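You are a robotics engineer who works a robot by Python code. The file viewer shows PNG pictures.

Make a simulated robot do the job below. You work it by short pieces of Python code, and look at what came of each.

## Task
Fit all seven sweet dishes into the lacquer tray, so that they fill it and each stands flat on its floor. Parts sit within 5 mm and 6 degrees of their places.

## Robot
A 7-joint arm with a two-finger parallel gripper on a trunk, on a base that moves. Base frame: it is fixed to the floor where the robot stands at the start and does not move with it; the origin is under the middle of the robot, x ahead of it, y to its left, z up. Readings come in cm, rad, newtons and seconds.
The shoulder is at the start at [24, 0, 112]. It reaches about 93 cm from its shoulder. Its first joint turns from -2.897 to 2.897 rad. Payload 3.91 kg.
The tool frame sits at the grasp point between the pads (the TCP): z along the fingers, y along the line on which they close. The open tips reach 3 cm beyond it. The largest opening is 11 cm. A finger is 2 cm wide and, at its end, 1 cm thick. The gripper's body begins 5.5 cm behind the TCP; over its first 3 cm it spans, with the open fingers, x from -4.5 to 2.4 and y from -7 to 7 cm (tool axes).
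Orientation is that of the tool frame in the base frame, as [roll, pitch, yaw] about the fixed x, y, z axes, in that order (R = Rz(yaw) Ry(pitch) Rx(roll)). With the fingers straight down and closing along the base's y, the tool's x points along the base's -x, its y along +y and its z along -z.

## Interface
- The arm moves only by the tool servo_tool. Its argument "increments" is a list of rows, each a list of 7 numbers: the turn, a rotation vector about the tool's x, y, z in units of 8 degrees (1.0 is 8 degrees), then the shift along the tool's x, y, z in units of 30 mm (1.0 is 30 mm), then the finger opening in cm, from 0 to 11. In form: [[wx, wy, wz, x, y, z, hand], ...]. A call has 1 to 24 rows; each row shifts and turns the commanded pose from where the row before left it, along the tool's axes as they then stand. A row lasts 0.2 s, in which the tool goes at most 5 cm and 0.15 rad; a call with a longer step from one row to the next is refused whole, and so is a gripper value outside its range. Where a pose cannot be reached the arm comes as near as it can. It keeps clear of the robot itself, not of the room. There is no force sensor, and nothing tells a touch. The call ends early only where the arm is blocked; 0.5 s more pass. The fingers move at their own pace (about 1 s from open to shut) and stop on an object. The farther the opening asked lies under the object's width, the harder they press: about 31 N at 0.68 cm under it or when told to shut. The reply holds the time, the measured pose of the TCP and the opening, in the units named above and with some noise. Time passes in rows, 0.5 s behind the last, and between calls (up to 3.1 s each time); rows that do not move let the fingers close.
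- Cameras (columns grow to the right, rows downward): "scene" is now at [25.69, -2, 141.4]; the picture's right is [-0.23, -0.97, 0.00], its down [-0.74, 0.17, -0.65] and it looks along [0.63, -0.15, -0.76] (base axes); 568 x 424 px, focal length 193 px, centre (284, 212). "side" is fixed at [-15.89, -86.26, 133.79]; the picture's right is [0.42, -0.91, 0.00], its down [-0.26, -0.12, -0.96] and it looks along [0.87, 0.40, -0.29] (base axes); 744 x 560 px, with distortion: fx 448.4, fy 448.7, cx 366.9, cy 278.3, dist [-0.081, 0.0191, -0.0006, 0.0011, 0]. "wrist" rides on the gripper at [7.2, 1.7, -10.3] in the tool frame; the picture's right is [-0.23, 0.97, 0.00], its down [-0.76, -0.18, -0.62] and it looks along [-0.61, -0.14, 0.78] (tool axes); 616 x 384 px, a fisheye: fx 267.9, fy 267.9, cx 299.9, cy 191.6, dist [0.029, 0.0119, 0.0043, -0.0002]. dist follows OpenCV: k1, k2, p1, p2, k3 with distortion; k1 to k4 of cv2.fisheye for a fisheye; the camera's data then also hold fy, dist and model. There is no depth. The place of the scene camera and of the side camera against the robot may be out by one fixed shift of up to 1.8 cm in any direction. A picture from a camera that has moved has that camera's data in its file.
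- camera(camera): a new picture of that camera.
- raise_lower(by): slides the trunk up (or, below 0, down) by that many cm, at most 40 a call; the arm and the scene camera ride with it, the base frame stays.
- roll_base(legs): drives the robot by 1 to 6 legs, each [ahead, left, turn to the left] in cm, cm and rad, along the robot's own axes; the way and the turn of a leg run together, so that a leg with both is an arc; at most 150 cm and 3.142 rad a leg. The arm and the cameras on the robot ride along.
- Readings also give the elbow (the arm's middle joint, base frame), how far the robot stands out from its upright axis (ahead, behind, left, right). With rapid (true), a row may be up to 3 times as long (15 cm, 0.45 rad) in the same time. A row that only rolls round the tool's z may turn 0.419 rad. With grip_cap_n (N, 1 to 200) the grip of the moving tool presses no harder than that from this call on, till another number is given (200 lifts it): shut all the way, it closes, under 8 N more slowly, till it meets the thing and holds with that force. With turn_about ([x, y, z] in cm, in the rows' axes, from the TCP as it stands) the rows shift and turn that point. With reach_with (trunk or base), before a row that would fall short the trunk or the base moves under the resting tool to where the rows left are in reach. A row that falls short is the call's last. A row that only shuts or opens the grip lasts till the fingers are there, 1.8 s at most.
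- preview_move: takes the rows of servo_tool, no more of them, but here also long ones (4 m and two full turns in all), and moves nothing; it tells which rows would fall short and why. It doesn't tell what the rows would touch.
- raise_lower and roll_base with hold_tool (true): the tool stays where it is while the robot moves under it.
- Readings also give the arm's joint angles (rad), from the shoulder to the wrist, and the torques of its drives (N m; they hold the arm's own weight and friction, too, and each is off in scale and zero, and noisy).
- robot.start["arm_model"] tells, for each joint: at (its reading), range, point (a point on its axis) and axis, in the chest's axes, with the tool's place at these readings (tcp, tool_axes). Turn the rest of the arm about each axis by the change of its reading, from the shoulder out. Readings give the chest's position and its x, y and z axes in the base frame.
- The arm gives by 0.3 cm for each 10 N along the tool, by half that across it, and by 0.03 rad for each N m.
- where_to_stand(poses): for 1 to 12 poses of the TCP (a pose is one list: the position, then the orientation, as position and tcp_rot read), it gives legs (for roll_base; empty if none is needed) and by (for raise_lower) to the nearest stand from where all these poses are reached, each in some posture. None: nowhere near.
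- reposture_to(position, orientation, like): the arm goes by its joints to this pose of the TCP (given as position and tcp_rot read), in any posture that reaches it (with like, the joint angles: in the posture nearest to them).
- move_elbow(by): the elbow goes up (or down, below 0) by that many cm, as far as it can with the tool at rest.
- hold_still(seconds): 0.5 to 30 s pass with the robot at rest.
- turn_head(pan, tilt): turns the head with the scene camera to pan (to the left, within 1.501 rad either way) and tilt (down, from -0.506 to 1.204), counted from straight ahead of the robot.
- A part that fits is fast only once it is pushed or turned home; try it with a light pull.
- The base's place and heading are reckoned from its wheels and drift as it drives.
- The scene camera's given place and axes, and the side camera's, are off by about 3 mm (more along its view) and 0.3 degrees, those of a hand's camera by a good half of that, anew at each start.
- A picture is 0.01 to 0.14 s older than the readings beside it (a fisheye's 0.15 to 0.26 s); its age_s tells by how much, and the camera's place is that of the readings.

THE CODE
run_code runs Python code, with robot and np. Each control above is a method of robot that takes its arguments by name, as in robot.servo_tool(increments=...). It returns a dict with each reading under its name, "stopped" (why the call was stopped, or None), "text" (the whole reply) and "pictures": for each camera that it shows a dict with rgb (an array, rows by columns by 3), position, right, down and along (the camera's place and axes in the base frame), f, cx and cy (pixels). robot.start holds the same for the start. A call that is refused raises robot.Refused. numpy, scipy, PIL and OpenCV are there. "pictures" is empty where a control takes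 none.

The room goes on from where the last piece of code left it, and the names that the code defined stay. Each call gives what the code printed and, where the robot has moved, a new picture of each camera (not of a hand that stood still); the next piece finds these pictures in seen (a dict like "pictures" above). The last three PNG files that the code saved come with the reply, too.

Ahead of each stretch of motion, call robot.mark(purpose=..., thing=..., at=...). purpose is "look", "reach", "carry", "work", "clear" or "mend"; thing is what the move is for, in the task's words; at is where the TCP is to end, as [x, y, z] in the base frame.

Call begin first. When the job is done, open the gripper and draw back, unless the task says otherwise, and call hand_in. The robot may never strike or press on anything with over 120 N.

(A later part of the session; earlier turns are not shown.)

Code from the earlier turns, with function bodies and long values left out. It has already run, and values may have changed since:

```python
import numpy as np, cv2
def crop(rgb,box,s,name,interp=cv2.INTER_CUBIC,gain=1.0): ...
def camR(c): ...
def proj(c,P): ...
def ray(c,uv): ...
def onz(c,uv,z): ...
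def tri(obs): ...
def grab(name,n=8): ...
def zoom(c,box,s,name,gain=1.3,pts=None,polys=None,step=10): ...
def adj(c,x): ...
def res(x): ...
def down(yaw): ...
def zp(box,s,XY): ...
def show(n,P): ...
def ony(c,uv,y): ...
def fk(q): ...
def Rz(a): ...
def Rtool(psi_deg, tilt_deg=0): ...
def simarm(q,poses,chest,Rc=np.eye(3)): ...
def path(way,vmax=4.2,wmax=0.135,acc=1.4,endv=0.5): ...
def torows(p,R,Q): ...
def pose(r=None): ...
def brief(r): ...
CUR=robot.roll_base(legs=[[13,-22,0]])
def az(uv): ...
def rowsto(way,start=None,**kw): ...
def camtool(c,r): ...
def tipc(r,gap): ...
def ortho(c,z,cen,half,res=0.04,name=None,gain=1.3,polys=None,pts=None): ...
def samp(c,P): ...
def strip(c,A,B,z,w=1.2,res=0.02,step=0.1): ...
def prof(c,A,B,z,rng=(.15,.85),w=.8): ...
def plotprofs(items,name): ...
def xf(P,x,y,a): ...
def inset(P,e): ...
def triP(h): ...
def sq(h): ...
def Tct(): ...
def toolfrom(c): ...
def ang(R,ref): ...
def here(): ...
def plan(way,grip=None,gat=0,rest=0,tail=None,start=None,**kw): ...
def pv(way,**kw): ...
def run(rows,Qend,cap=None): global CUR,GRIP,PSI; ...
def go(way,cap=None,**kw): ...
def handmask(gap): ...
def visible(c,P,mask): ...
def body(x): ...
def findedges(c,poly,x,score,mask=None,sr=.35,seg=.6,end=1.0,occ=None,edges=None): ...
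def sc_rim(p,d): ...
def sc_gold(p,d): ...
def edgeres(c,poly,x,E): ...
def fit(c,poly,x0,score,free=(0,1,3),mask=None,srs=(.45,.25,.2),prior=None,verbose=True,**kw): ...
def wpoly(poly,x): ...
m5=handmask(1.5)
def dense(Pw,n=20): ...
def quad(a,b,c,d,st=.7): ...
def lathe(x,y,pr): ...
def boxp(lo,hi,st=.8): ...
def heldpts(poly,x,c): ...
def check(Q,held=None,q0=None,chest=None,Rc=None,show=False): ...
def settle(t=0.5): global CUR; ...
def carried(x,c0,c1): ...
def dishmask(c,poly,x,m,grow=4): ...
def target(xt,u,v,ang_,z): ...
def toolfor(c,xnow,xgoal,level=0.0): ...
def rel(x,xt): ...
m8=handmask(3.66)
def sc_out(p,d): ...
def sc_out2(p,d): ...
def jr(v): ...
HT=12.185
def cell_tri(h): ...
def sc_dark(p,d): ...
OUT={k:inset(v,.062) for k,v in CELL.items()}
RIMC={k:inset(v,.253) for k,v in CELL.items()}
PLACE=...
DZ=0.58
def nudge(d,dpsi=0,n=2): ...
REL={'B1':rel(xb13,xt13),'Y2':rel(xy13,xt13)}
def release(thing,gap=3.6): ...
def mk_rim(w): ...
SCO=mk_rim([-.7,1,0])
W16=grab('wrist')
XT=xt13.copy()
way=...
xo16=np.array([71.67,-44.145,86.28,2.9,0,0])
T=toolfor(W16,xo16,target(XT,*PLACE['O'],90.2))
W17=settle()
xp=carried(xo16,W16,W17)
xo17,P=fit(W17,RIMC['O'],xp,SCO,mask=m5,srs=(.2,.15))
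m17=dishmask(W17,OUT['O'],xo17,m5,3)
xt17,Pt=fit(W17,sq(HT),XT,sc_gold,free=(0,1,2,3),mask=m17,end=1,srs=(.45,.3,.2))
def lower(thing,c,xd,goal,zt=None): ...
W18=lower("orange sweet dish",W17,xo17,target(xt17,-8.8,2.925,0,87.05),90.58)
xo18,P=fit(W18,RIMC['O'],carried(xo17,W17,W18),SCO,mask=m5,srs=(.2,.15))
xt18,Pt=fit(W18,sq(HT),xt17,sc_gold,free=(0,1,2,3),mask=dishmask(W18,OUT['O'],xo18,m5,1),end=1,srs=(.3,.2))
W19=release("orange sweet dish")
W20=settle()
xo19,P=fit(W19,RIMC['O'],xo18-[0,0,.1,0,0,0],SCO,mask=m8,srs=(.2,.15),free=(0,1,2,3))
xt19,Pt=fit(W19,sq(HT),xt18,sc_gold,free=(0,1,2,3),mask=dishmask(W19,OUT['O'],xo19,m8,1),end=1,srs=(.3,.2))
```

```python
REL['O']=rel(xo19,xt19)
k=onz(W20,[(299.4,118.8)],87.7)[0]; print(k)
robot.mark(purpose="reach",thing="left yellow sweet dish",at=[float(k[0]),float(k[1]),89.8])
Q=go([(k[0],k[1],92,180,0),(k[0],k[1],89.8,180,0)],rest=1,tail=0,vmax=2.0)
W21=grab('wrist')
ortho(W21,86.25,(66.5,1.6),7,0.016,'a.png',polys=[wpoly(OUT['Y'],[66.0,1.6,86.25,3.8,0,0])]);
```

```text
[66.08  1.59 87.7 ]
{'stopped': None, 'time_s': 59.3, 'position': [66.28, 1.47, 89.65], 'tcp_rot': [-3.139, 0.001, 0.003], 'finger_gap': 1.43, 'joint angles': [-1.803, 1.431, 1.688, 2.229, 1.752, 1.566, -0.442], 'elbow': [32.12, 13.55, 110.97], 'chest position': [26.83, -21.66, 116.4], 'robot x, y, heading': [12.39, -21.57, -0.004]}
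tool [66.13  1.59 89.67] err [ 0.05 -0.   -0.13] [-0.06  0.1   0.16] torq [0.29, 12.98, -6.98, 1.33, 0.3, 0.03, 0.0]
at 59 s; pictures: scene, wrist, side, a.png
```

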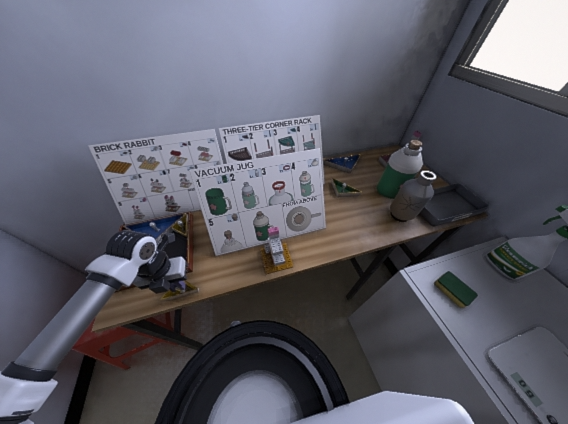

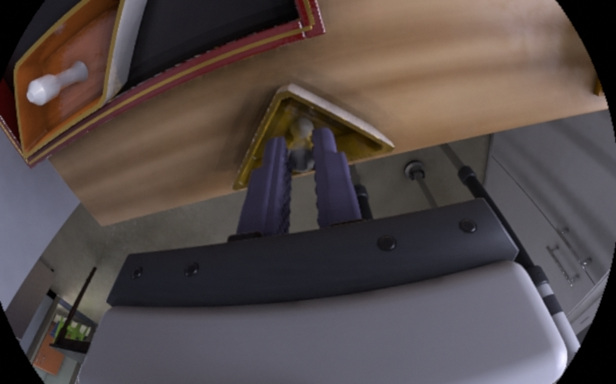

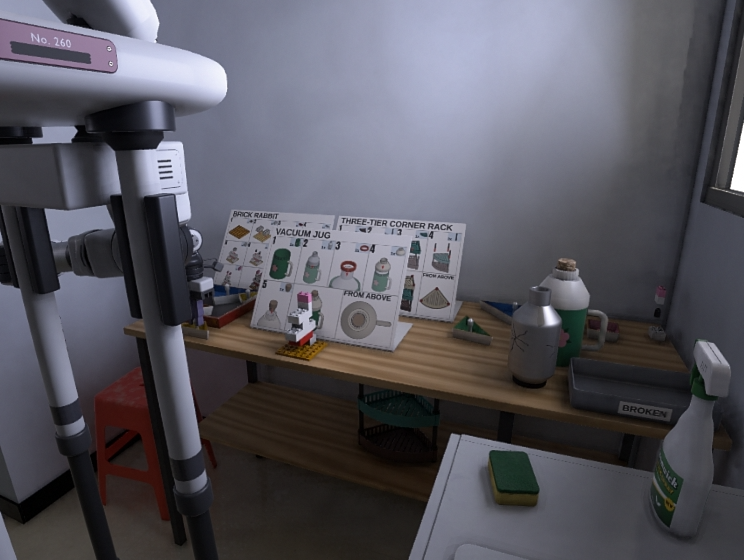

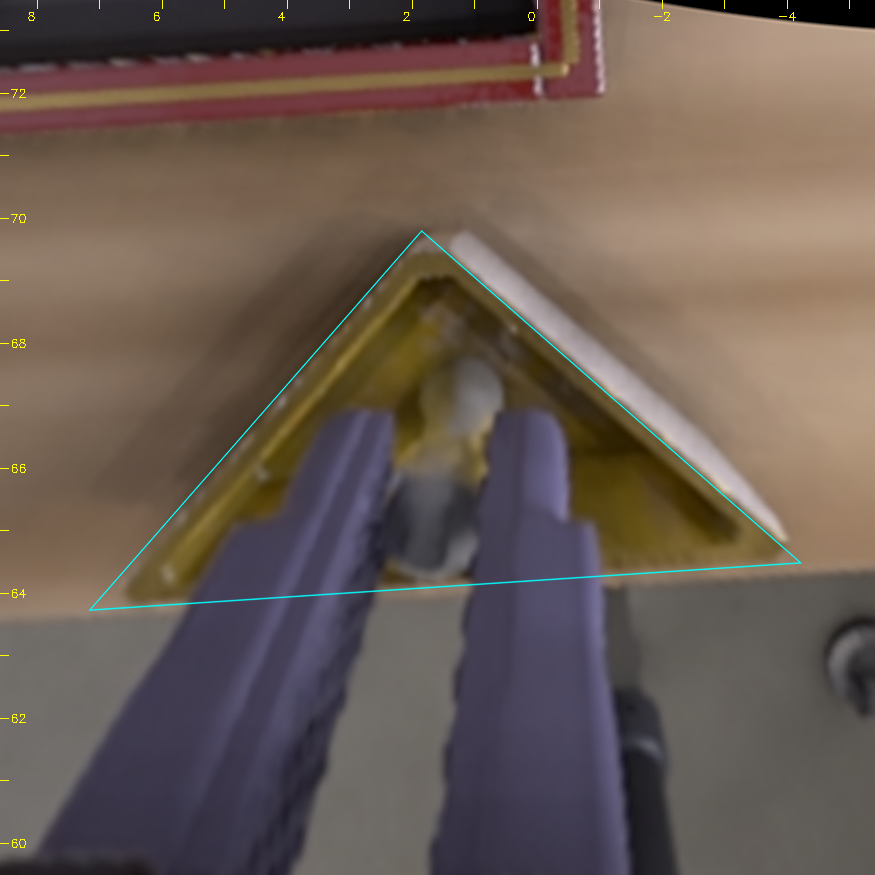

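```python
xy21=np.array([66.03,1.52,86.25,3.8,0,0]); XT=xt19.copy()
T=toolfor(W21,xy21,target(XT,*PLACE['Y1'],90.3)); print(T)
robot.mark(purpose="carry",thing="left yellow sweet dish",at=[float(T[0]),float(T[1]),90.5])
Q=go([(66.3,1.7,93,180,0),(71,4.5,97,180,0),(78.5,10,96.7,T[3],0),(T[0],T[1]-.1,94.7,T[3],0),T],vmax=4.5)
W22=settle()
xp=carried(xy21,W21,W22); print(xp)
m22=dishmask(W22,OUT['Y'],xp,m5,3)
xt22,Pt=fit(W22,sq(HT),XT,sc_gold,free=(0,1,2,3),mask=m22,end=1,srs=(.3,.2))
xo22,Po=fit(W22,RIMC['O'],target(xt22,*REL['O'][:2],REL['O'][3],xt22[2]+.65),SCO,mask=m22,srs=(.2,.15))
print('O',rel(xo22,xt22))
zoom(W22,(0,0,616,300),2.5,'a.png',step=20,pts=proj(W22,np.r_[Po,Pt]));
ortho(W22,xp[2],xp[:2],7,0.014,'b.png',polys=[wpoly(OUT['Y'],xp)],gain=1.6);
Pw=wpoly(OUT['Y'],xp)
plotprofs([('Y e%d'%i,*prof(W22,Pw[i],Pw[(i+1)%3],xp[2],rg,1.0)) for i,rg in [(0,(.15,.45)),(0,(.5,.8)),(1,(.2,.5)),(1,(.55,.85)),(2,(.07,.13)),(2,(.75,.9))]],'c.png')
```

```text
(np.float64(80.12717907030105), np.float64(12.06313368059507), np.float64(93.71707077758343), np.float64(179.81811718830284), 0)
{'stopped': None, 'time_s': 62.3, 'position': [80.17, 12.16, 93.7], 'tcp_rot': [-3.141, 0.001, 0.003], 'finger_gap': 1.43, 'joint angles': [-1.471, 1.491, 1.555, 1.606, 1.651, 1.59, -0.141], 'elbow': [44.54, 13.44, 114.07], 'chest position': [26.85, -21.7, 116.59], 'robot x, y, heading': [12.38, -21.56, -0.004]}
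tool [80.09 11.98 93.74] err [-0.04 -0.08  0.02] [0.1  0.01 0.43] torq [0.27, 17.79, -8.46, 0.17, 0.14, 0.04, 0.08]
settled 62.8 [80.1  11.98 93.71] [180.25  -0.04] 1.43
[80.   11.92 90.3   3.89  0.16 -0.06]
fit [83.936, 12.283, 86.416, 3.57, 0.0, 0.0] n 71 mad 0.018 [(0, 21, 0.0), (2, 35, -0.002), (3, 15, -0.037)]
fit [74.897, 14.662, 87.066, 3.724, 0.0, 0.0] n 8 mad 0.006 [(0, 2, 0.0), (3, 6, -0.005)]
O [-8.87  2.94  0.65  0.15]
at 63 s; pictures: scene, wrist, side, a.png, b.png, c.png
```

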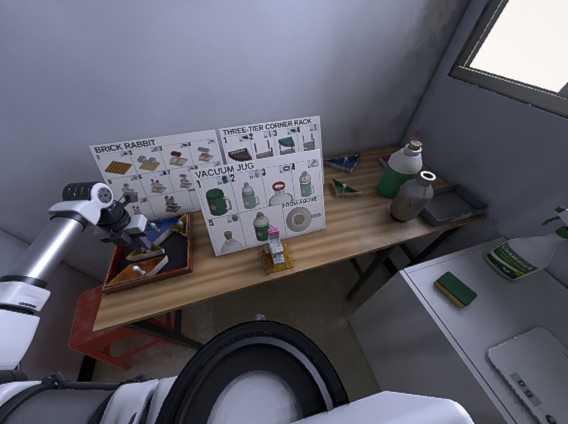

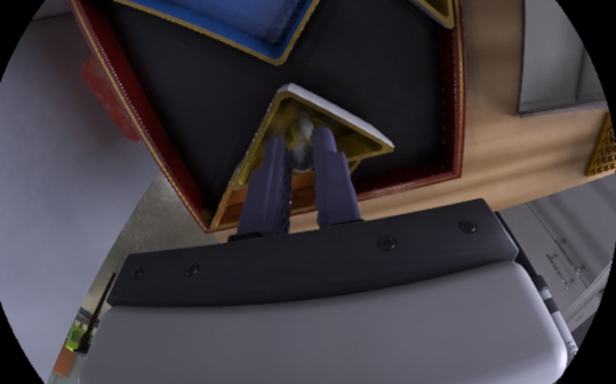

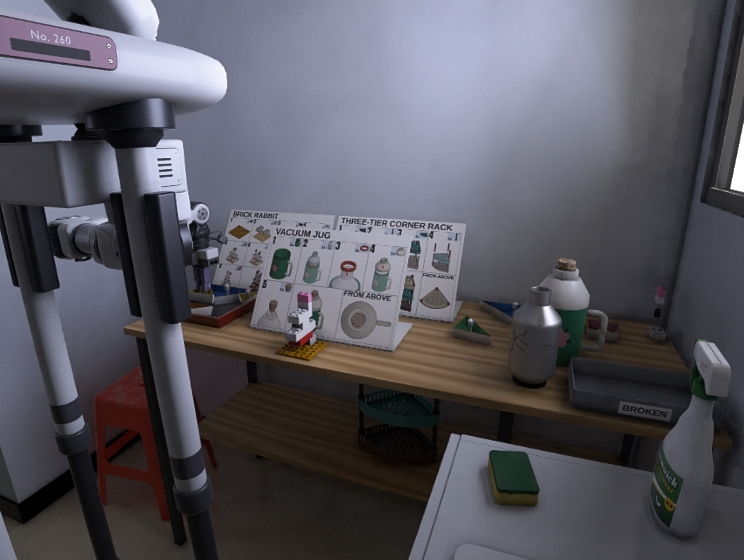

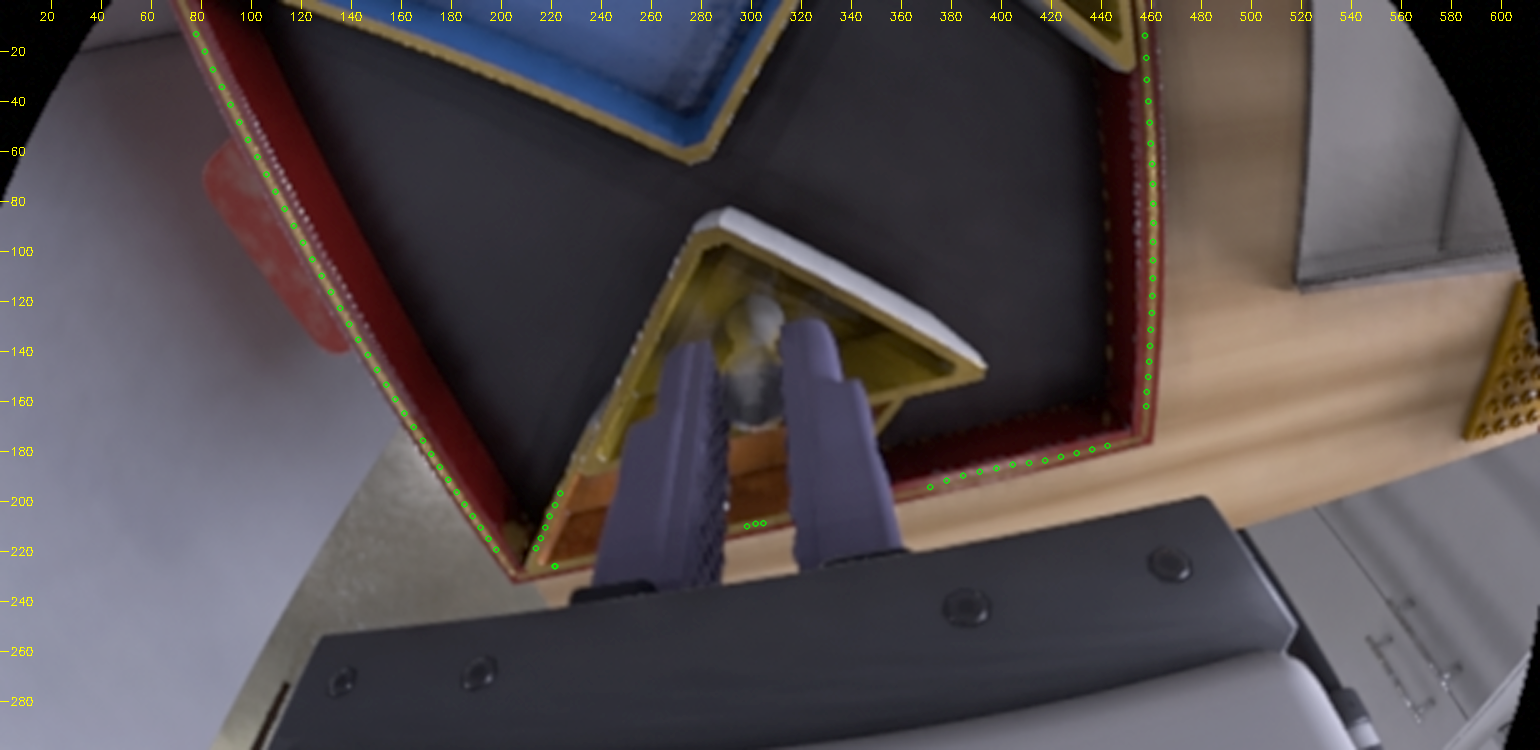

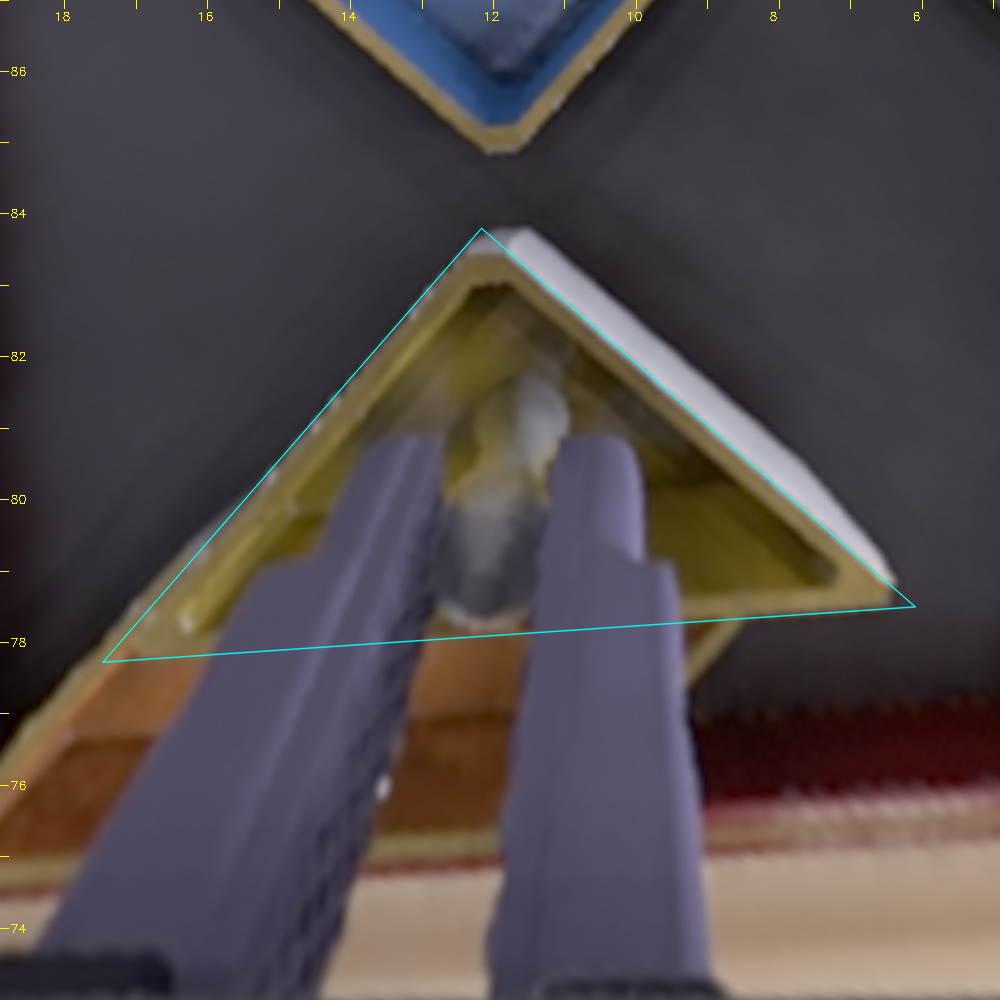

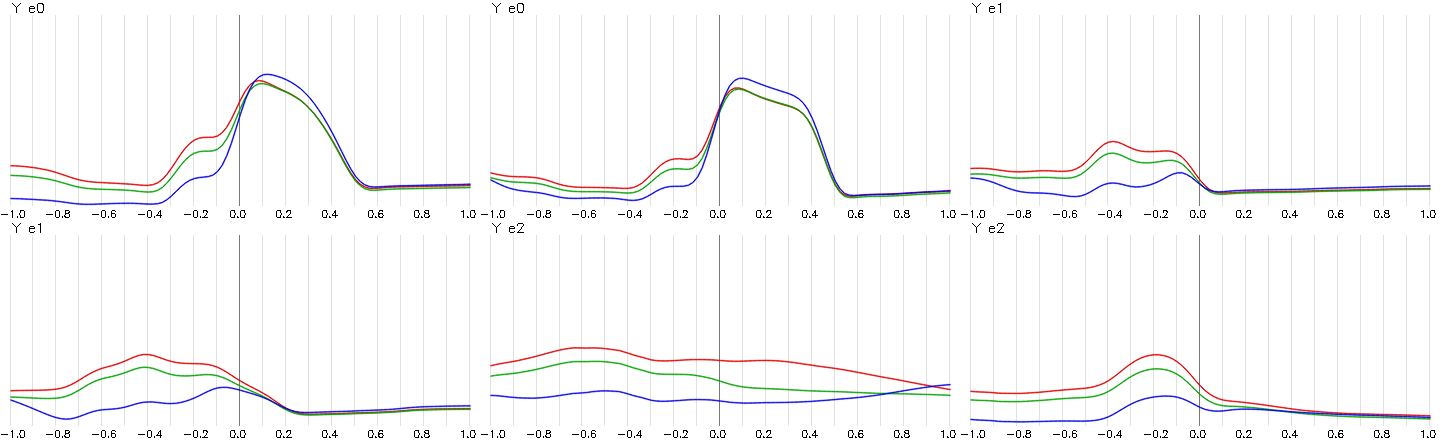

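```python
xy22=xp.copy(); xy22[3]=4.0
xt22,Pt=fit(W22,sq(HT),XT,sc_gold,free=(0,1,2,3),mask=m22|dishmask(W22,OUT['O'],xo22,m5,6),end=1,srs=(.3,.2))
xb22,_=fit(W22,RIMC['B'],target(xt22,*REL['B1'][:2],REL['B1'][3],xt22[2]+DZ),sc_rim,mask=m22,srs=(.25,.15)); print('B1',rel(xb22,xt22),'Y1',rel(xy22,xt22))
W23=lower("left yellow sweet dish",W22,xy22,target(xt22,-3.92,0,0,87.05),90.46)
xy23=carried(xy22,W22,W23); m23=dishmask(W23,OUT['Y'],xy23,m5,1)
xt23,Pt=fit(W23,sq(HT),xt22,sc_gold,free=(0,1,2,3),mask=m23|dishmask(W23,OUT['O'],xo22,m5,4),end=1,srs=(.3,.2))
xb23,_=fit(W23,RIMC['B'],xb22,sc_rim,mask=m23,srs=(.25,.15))
print('Y1',rel(xy23,xt23),PLACE['Y1'],'B1',rel(xb23,xt23))
ortho(W23,xy23[2],(79,12),10,0.02,'a.png',gain=1.6,polys=[wpoly(OUT['Y'],xy23)]);
```

```text
fit [83.909, 12.281, 86.415, 3.62, 0.0, 0.0] n 66 mad 0.01 [(0, 21, -0.003), (2, 35, -0.001), (3, 10, -0.0)]
fit [91.64, 12.783, 86.995, 183.783, 0.0, 0.0] n 18 mad 0.002 [(0, 13, 0.001), (1, 5, 0.0)]
B1 [   7.75    0.01    0.58 -179.84] Y1 [-3.92 -0.12  3.88  0.38]
T [ 80.09  12.11  90.46 179.87   0.  ]
{'stopped': None, 'time_s': 64.2, 'position': [80.18, 12.14, 90.54], 'tcp_rot': [3.139, -0.007, -0.005], 'finger_gap': 1.43, 'joint angles': [-1.475, 1.45, 1.599, 1.597, 1.691, 1.539, -0.126], 'elbow': [44.05, 13.46, 112.24], 'chest position': [26.86, -21.7, 116.59], 'robot x, y, heading': [12.39, -21.56, -0.004]}
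tool [80.14 12.11 90.61] err [0.05 0.01 0.15] [-0.07 -0.41 -0.3 ] torq [0.18, 17.27, -8.48, 0.63, 0.23, -0.06, 0.04]
settled 64.7 [80.14 12.11 90.58] [179.58   0.4 ] 1.43
fit [83.911, 12.25, 86.531, 3.346, 0.0, 0.0] n 54 mad 0.017 [(0, 21, -0.001), (2, 33, -0.001)]
fit [91.66, 12.746, 86.995, 183.587, 0.0, 0.0] n 19 mad 0.007 [(0, 14, 0.001), (1, 5, 0.007)]
Y1 [-3.85  0.01  0.63 -0.03] (-3.8999999999999995, 0, 0) B1 [   7.77    0.04    0.46 -179.76]
at 65 s; pictures: scene, wrist, side, a.png
```

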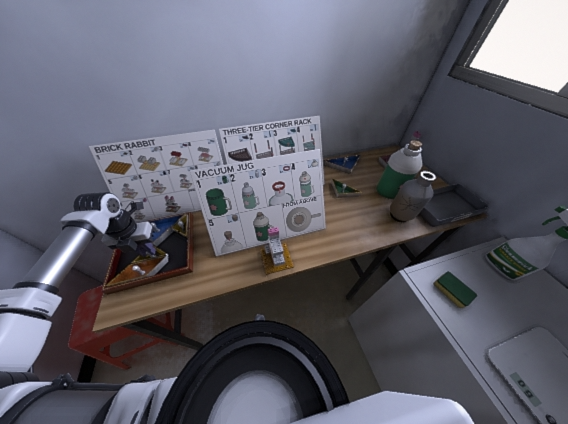

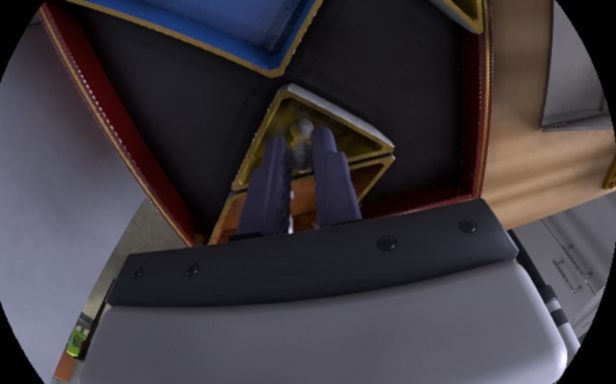

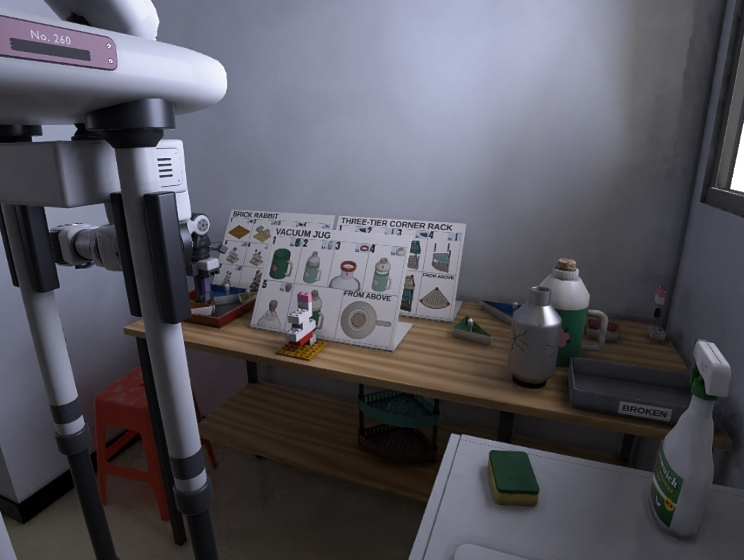

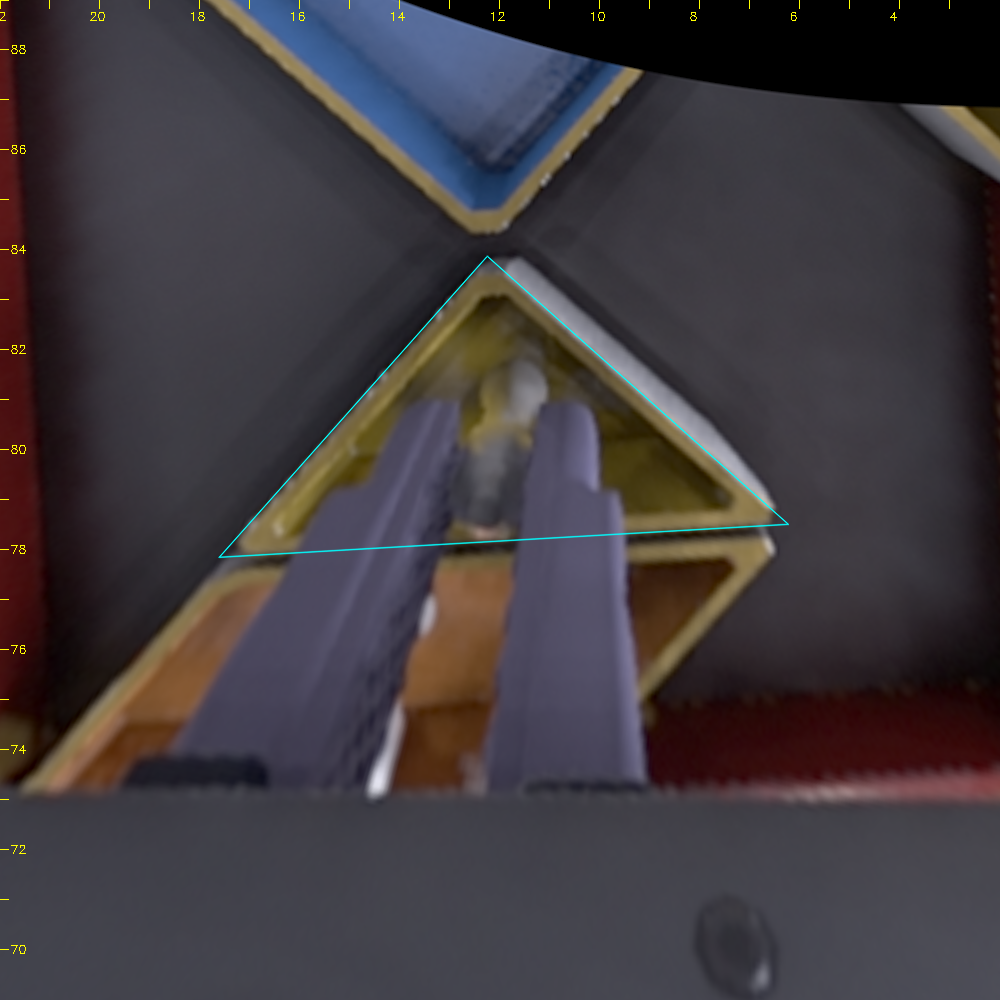

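```python
def swivel(q,p,R,chest,dz,Rc=np.eye(3)):
    q=np.array(q,float); z0=fk(q)[2][3][2]
    for it in range(300):
        t,Rt,pts,axs=fk(q); J=np.vstack([np.cross(axs,(t-pts)/100).T,axs.T]); n=np.linalg.svd(J)[2][-1]
        g=fk(q+1e-3*n)[2][3][2]-pts[3][2]
        if pts[3][2]>=z0+dz or abs(g)<2e-4 or q[1]>2.15: break
        q=simarm(q+.02*n*np.sign(g),[(p,R)],chest,Rc)[0][0]
    return q
way1=[(80,12,94.5,179.6,0),(73,3,102,165,0),(67.5,-14,106.5,142,0),(68,-34,107.5,118,0),(77,-52,108.5,97,0),(85.5,-59,108.5,88,0)]
Q=pv(way1,vmax=4.7,wmax=.145); o=check(Q)
ch=np.array(CUR['chest position'])+[6.5,-5.5,0]; p1=np.array([92,-64.5,108.5]); 
Q2=path([(*p1,88,0,0),(95.8,-65.4,101,88,0,0),(96.5,-65.5,94.5,88,0,0),(96.5,-65.5,89.8,88,0,0)])
for dz in (0,5,10,15):
    q=swivel(o[-1][0],p1,Rtool(88),ch,dz); print('dz',dz,fk(q)[2][3]+ch); o2=check(Q2,q0=q,chest=ch)
q=swivel(o[-1][0],p1,Rtool(88),ch,10); o2=check(Q2,q0=q,chest=ch)
heldG=(np.r_[dense(wpoly(OUT['G'],[96.5,-65.5,86.25,126,0,0])),dense(wpoly(OUT['G'],[96.5,-65.5,83.7,126,0,0]))]-[96.5,-65.5,89.8])@Rtool(88)
Q3=path([(96.5,-65.5,89.8,88,0,0),(96,-65.5,94,88,0,0),(88,-63,105,95,0,0),(77,-49,110,117,0,0),(74,-28,110.5,145,0,0),(73.5,-8,105,173,0,0),(76,3,98,189,0,0),(76.6,4,93.8,190.5,0,0),(76.6,4,90.6,190.5,0,0)],vmax=4.7,wmax=.145)
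check(Q3,heldG,q0=o2[-1][0],chest=ch,show=True);
```

```text
23 rows; every row is in reach
23 rows, clearances [(('hand', 'card1'), (6.0, 20)), (('hand', 'rabbit'), (6.3, 12))]
end q [0.01 1.78 1.51 1.25 1.39 1.69 0.32] elbow [ 72.01 -25.8  124.11] max e 0.0 q range [-1.62  1.47  1.25  1.25  1.24  1.56 -0.45] [0.01 1.8  1.58 2.4  1.67 1.73 0.32]
dz 0 [ 78.53 -31.06 124.12]
8 rows, clearances [(('arm', 'card1'), (0.4, 7)), (('hand', 'jug'), (4.9, 7)), (('hand', 'card3'), (5.5, 7))]
end q [0.09 1.52 1.68 1.05 1.56 1.45 0.45] elbow [ 78.79 -34.25 114.48] max e 0.0 q range [0.02 1.52 1.52 1.05 1.4  1.45 0.34] [0.09 1.76 1.68 1.23 1.56 1.68 0.45]
dz 5 [ 76.96 -31.61 129.24]
8 rows, clearances [(('arm', 'card1'), (1.5, 7)), (('hand', 'jug'), (4.9, 7)), (('hand', 'card3'), (5.5, 7))]
end q [0.12 1.66 1.92 1.05 1.31 1.31 0.47] elbow [ 78.6  -35.19 118.59] max e 0.0 q range [0.03 1.66 1.77 1.05 1.16 1.31 0.39] [0.12 1.93 1.92 1.23 1.31 1.52 0.47]
dz 10 [ 74.39 -33.33 134.14]
8 rows, clearances [(('arm', 'card1'), (3.2, 7)), (('hand', 'jug'), (4.9, 7)), (('hand', 'card3'), (5.5, 7))]
end q [0.2  1.8  2.2  1.05 1.03 1.17 0.54] elbow [ 77.61 -37.22 122.6 ] max e 0.0 q range [0.1  1.8  2.06 1.05 0.89 1.17 0.48] [0.2  2.1  2.2  1.23 1.03 1.36 0.54]
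dz 15 [ 73.92 -33.72 134.82]
8 rows, clearances [(('arm', 'card1'), (3.5, 7)), (('hand', 'jug'), (4.9, 7)), (('hand', 'card3'), (5.5, 7))]
end q [0.21 1.82 2.25 1.05 0.98 1.15 0.55] elbow [ 77.38 -37.63 123.17] max e 0.0 q range [0.12 1.82 2.11 1.05 0.85 1.15 0.5 ] [0.21 2.13 2.25 1.23 0.98 1.34 0.55]
8 rows, clearances [(('arm', 'card1'), (3.2, 7)), (('hand', 'jug'), (4.9, 7)), (('hand', 'card3'), (5.5, 7))]
end q [0.2  1.8  2.2  1.05 1.03 1.17 0.54] elbow [ 77.61 -37.22 122.6 ] max e 0.0 q range [0.1  1.8  2.06 1.05 0.89 1.17 0.48] [0.2  2.1  2.2  1.23 1.03 1.36 0.54]
0 [ 96.44 -65.5   90.98  88.     0.  ] [0.19 1.82 2.19 1.06 1.02 1.18 0.53] [ 77.53 -37.03 123.31] 0.0
3 [ 92.24 -64.6  100.93  90.71   0.  ] [0.1  2.04 2.11 1.29 0.94 1.24 0.4 ] [ 75.85 -33.83 131.07] 0.0
6 [ 82.56 -58.37 107.97 103.11   0.  ] [-0.23  2.12  1.73  1.76  1.05  1.34 -0.08] [ 74.37 -23.73 134.87] 0.0
9 [ 76.35 -46.36 110.12 120.75   0.  ] [-0.68  2.16  1.46  2.14  1.02  1.35 -0.41] [ 68.9  -11.5  136.79] 0.0
12 [ 74.3  -32.61 110.47 138.85   0.  ] [-1.18  2.12  1.3   2.34  0.99  1.37 -0.47] [ 58.11  -0.69 136.21] 0.0
15 [ 73.67 -18.86 109.02 157.63   0.  ] [-1.59  2.03  1.31  2.36  1.07  1.42 -0.41] [ 46.48   4.68 133.3 ] 0.0
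18 [ 73.65  -5.86 104.12 176.08   0.  ] [-1.78  1.95  1.51  2.23  1.24  1.39 -0.37] [ 39.96   6.17 129.99] 0.0
21 [ 76.34   3.6   96.32 189.9    0.  ] [-1.73  1.84  1.74  1.99  1.39  1.31 -0.39] [ 41.47   7.76 125.49] 0.0
24 [ 76.6   4.   90.6 190.5   0. ] [-1.69  1.76  1.85  1.96  1.49  1.24 -0.41] [ 42.55   8.43 122.47] 0.0
25 rows, clearances [(('dish', 'card1'), (2.2, 19)), (('dish', 'card3'), (3.6, 0)), (('arm', 'card1'), (3.8, 0)), (('hand', 'jug'), (5.1, 0)), (('hand', 'card1'), (5.3, 19)), (('dish', 'rabbit'), (5.7, 15)), (('hand', 'card3'), (6.1, 0))]
end q [-1.69  1.76  1.85  1.96  1.49  1.24 -0.41] elbow [ 42.55   8.43 122.47] max e 0.0001 q range [-1.78  1.76  1.27  1.06  0.9   1.18 -0.47] [0.19 2.16 2.19 2.37 1.49 1.42 0.53]
at 65 s; pictures: scene, wrist, side
```

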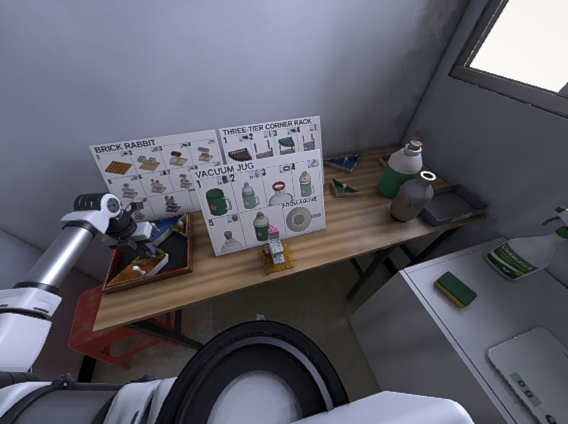

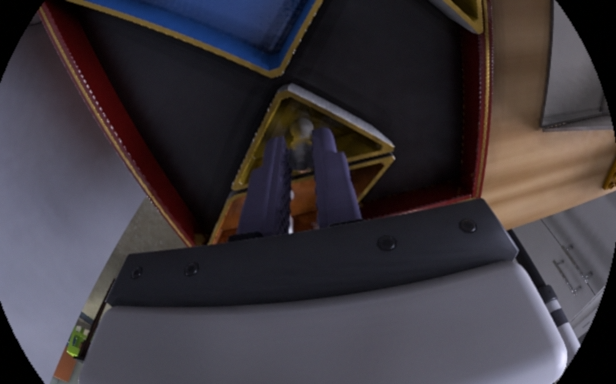

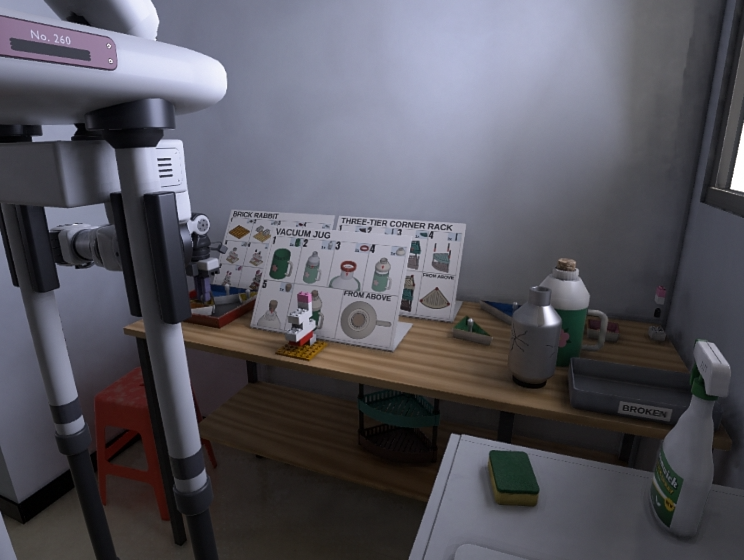

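```python
W24=release("left yellow sweet dish")
robot.mark(purpose="reach",thing="green sweet dish",at=[96.5,-65.5,89.8])
way1=[(80,12,94.5,179.6,0),(73,3,102,165,0),(67.5,-14,106.5,142,0),(68,-34,107,118,0),(77,-51,107,97,0),(85,-56.5,106.5,88,0)]
Q=go(way1,vmax=4.7,wmax=.145)
if not CUR['stopped']:
    CUR=robot.roll_base(legs=[[5.5,-8.5,0]]); brief(CUR)
    CUR=robot.move_elbow(by=12); brief(CUR); print(CUR['text'])
W25=grab('wrist'); zoom(W25,(0,0,616,300),2.5,'a.png',step=20)
ortho(W24,87.1,(79,12),10,0.02,'b.png',gain=1.6);
```

```text
{'stopped': None, 'time_s': 65.4, 'position': [80.19, 12.14, 90.51], 'tcp_rot': [3.139, -0.007, -0.005], 'finger_gap': 3.63, 'joint angles': [-1.475, 1.45, 1.599, 1.597, 1.691, 1.539, -0.124], 'elbow': [44.05, 13.46, 112.24], 'chest position': [26.86, -21.7, 116.59], 'robot x, y, heading': [12.39, -21.56, -0.004]}
tool [80.14 12.11 90.57] err [ 0.  0. -0.] [-0.08 -0.41 -0.29] torq [0.03, 17.73, -8.29, 0.68, 0.19, 0.01, 0.06]
{'stopped': None, 'time_s': 70.3, 'position': [84.9, -56.39, 106.4], 'tcp_rot': [3.14, 0.004, -1.603], 'finger_gap': 3.63, 'joint angles': [-0.079, 1.785, 1.56, 1.37, 1.363, 1.628, 0.298], 'elbow': [72.01, -22.51, 124.06], 'chest position': [26.86, -21.76, 116.4], 'robot x, y, heading': [12.38, -21.56, -0.004]}
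tool [ 84.84 -56.55 106.38] err [-0.16 -0.05 -0.12] [0.13 0.11 0.14] torq [-0.45, 18.83, -7.73, -1.58, 0.25, -0.11, 0.01]
{'stopped': None, 'time_s': 72.0, 'position': [90.27, -64.78, 106.26], 'tcp_rot': [3.135, 0.001, -1.61], 'finger_gap': 3.63, 'joint angles': [-0.079, 1.784, 1.557, 1.365, 1.36, 1.63, 0.311], 'elbow': [77.35, -31.19, 123.93], 'chest position': [31.99, -30.12, 116.42], 'robot x, y, heading': [18.1, -29.89, -0.005]}
{'stopped': None, 'time_s': 73.3, 'position': [90.27, -64.81, 106.26], 'tcp_rot': [3.135, 0.001, -1.61], 'finger_gap': 3.63, 'joint angles': [0.016, 2.145, 2.059, 1.365, 0.876, 1.299, 0.473], 'elbow': [73.19, -33.99, 134.56], 'chest position': [31.97, -30.3, 116.39], 'robot x, y, heading': [18.11, -29.91, -0.005]}
time_s: 73.3
position: [90.27, -64.81, 106.26]
tcp_rot: [3.135, 0.001, -1.61]
finger_gap: 3.63
joint angles: [0.016, 2.145, 2.059, 1.365, 0.876, 1.299, 0.473]
joint torques: [-0.36, 18.05, -5.79, -5.42, 0.26, 0.07, 0.04]
elbow: [73.19, -33.99, 134.56]
trunk travel left (down, up): [-67.9, 0.3]
robot x, y, heading: [18.11, -29.91, -0.005]
stands out: [78.1, 34.0, 34.0, 44.4]
chest position: [31.97, -30.3, 116.39]
chest axes: [[1.0, -0.0067, 0.0002], [0.0067, 1.0, 0.0001], [-0.0002, -0.0001, 1.0]]
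head pan, tilt: [-0.227, 0.862]
at 73 s; pictures: scene, wrist, side, a.png, b.png
```

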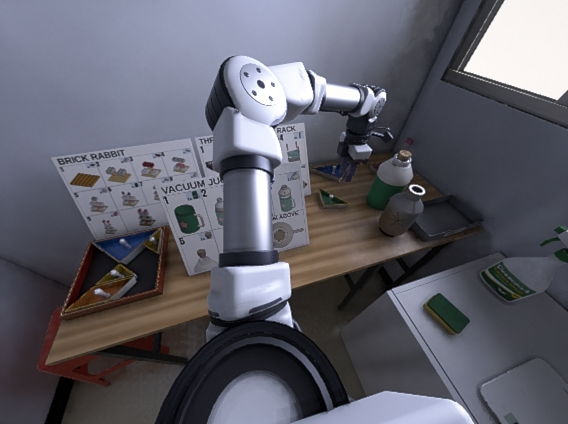

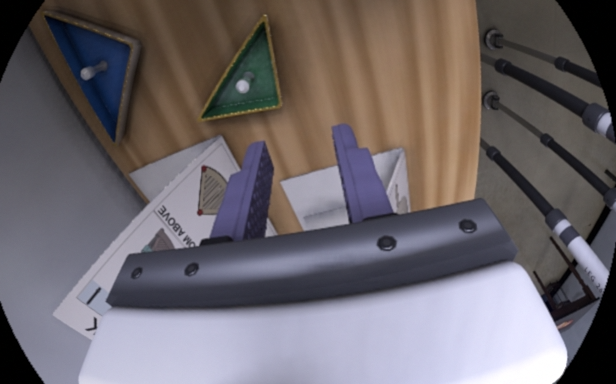

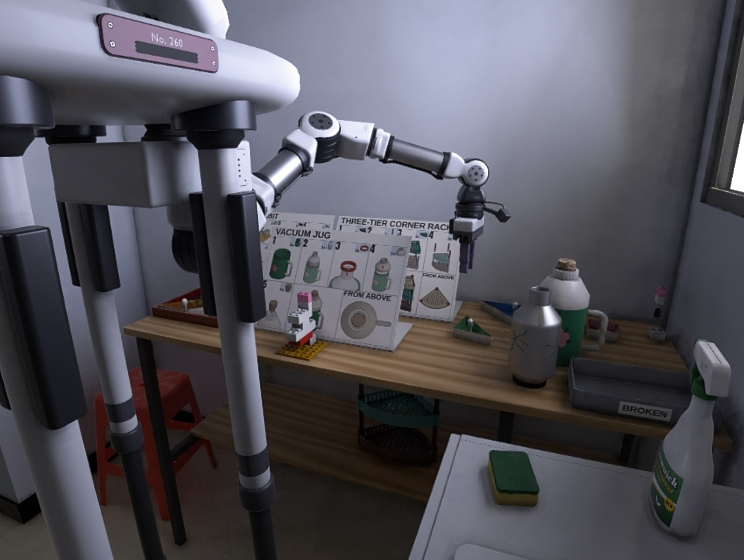

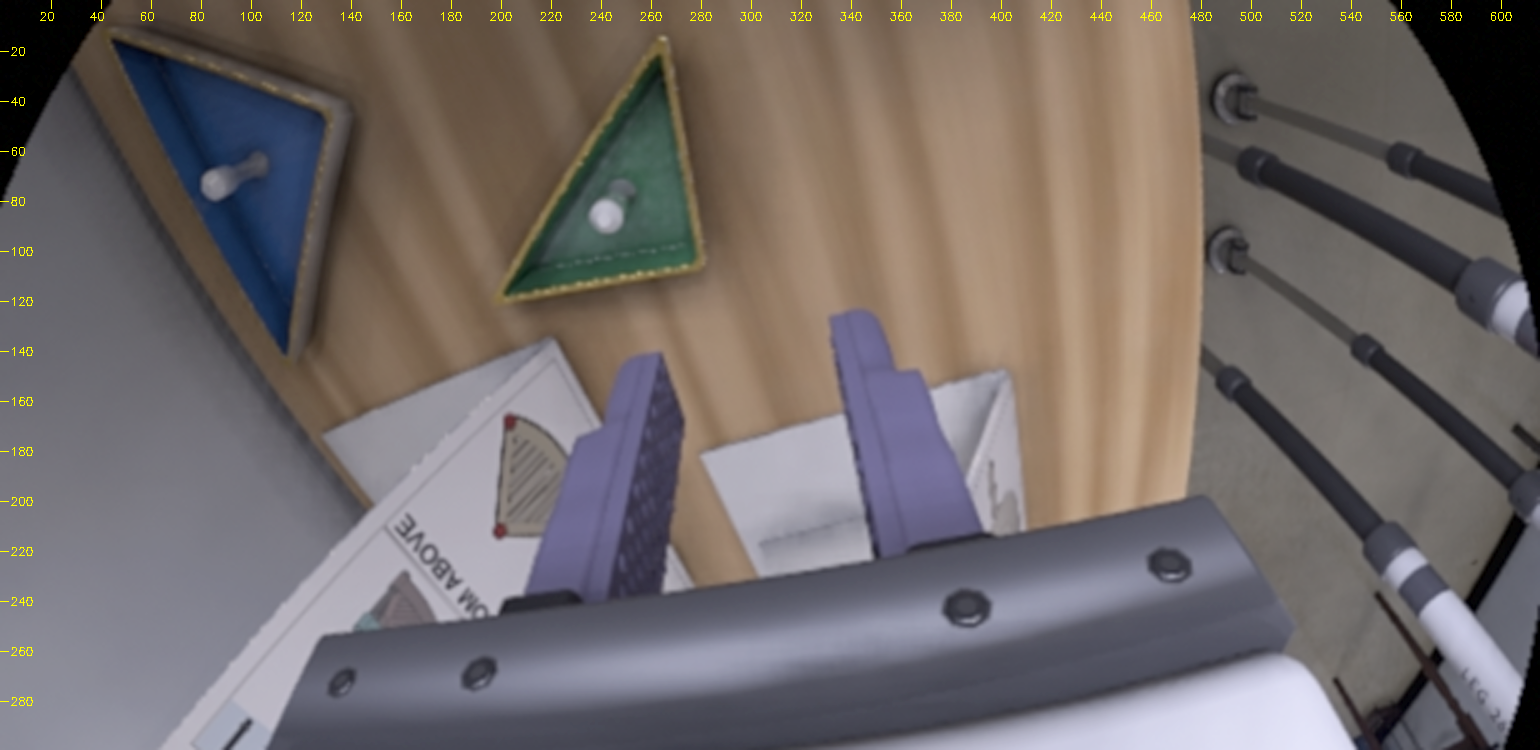

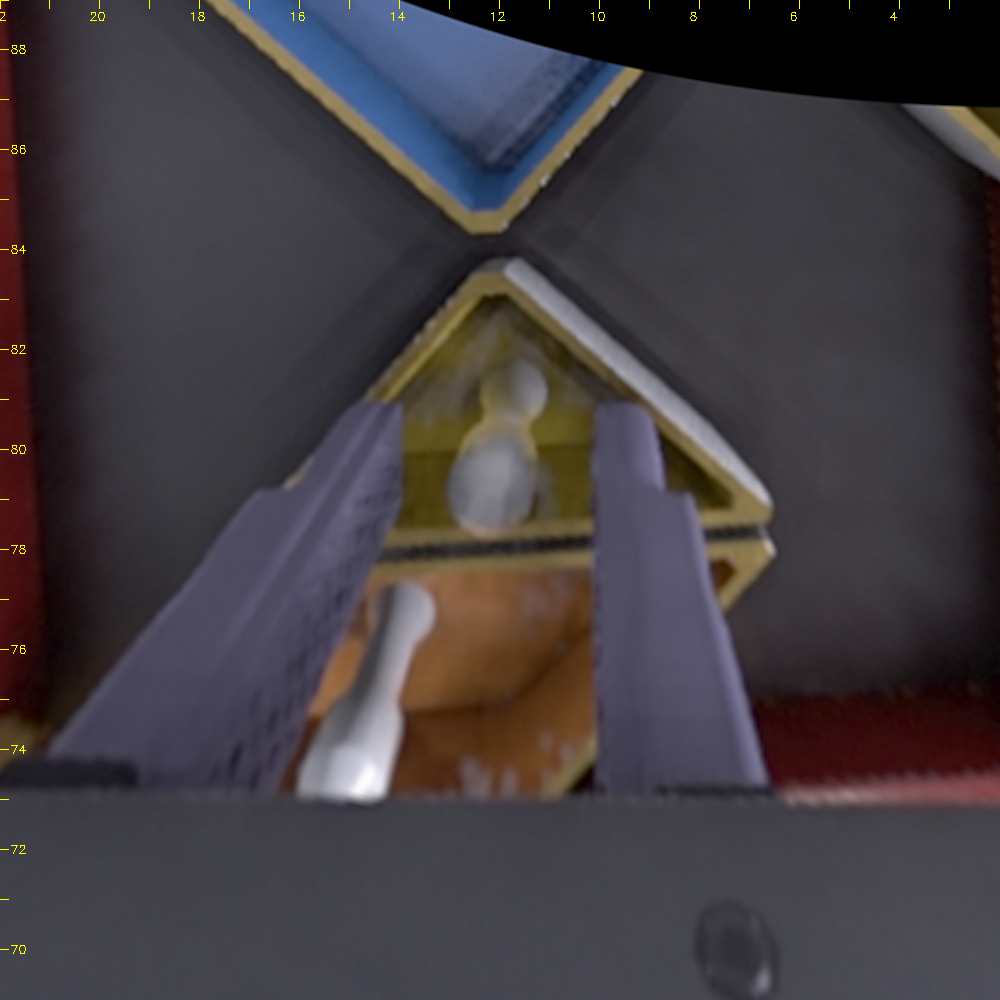

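```python
SCG=mk_rim([1,-.3,0])
xg,Pg=fit(W25,RIMC['G'],[96.5,-65.5,86.25,126,0,0],SCG,mask=m8,srs=(.6,.35,.2))
xb2,Pb2=fit(W25,RIMC['B'],[115.2,-74.9,86.25,183,0,0],sc_rim,mask=m8,srs=(.6,.35,.25))
print('knobs',onz(W25,[(242.3,85.3),(87.5,73)],87.65))
print('back edge',onz(W25,[(32,35),(80,110),(140,195)],83.7),'front edge',onz(W25,[(477,5),(481,100),(476,190)],83.7))
print('casters',onz(W25,[(493,38.5),(490,100)],3)[:,:2]-CUR['robot x, y, heading'][:2])
print('card corners',onz(W25,[(402,148),(221,135.5)],83.7))
ortho(W25,86.25,(106,-69),18,0.036,'a.png',polys=[wpoly(OUT['G'],xg),wpoly(OUT['B'],xb2)]);
way=[(95.3,-65.4,100,88,0),(xg[0],xg[1],94.3,88,0)]
Q=pv(way+[(xg[0],xg[1],89.8,88,0)]); check(Q);
```

```text
fit [96.358, -65.911, 86.25, 126.995, 0.0, 0.0] n 50 mad 0.018 [(0, 14, -0.02), (1, 14, -0.017), (2, 22, -0.022)]
fit [114.983, -75.403, 86.25, 180.626, 0.0, 0.0] n 76 mad 0.031 [(0, 22, -0.051), (1, 22, -0.088), (2, 32, -0.03)]
knobs [[ 96.36 -65.94  87.65]
 [114.77 -75.26  87.65]]
back edge [[125.12 -85.81  83.7 ]
 [123.58 -71.57  83.7 ]
 [122.71 -53.67  83.7 ]] front edge [[ 65.98 -69.22  83.7 ]
 [ 65.36 -55.83  83.7 ]
 [ 64.14 -38.26  83.7 ]]
casters [[-14.71 -16.46]
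 [-14.25  14.7 ]]
card corners [[ 78.44 -50.45  83.7 ]
 [103.01 -59.32  83.7 ]]
8 rows; every row is in reach
8 rows, clearances [(('arm', 'card1'), (4.0, 7)), (('hand', 'jug'), (4.5, 7)), (('hand', 'card3'), (5.8, 7))]
end q [0.14 1.81 2.21 1.09 1.02 1.16 0.57] elbow [ 76.6  -38.43 123.04] max e 0.0 q range [0.02 1.81 2.07 1.09 0.89 1.16 0.49] [0.14 2.13 2.21 1.34 1.02 1.3  0.58]
at 73 s; pictures: scene, wrist, side, a.png
```

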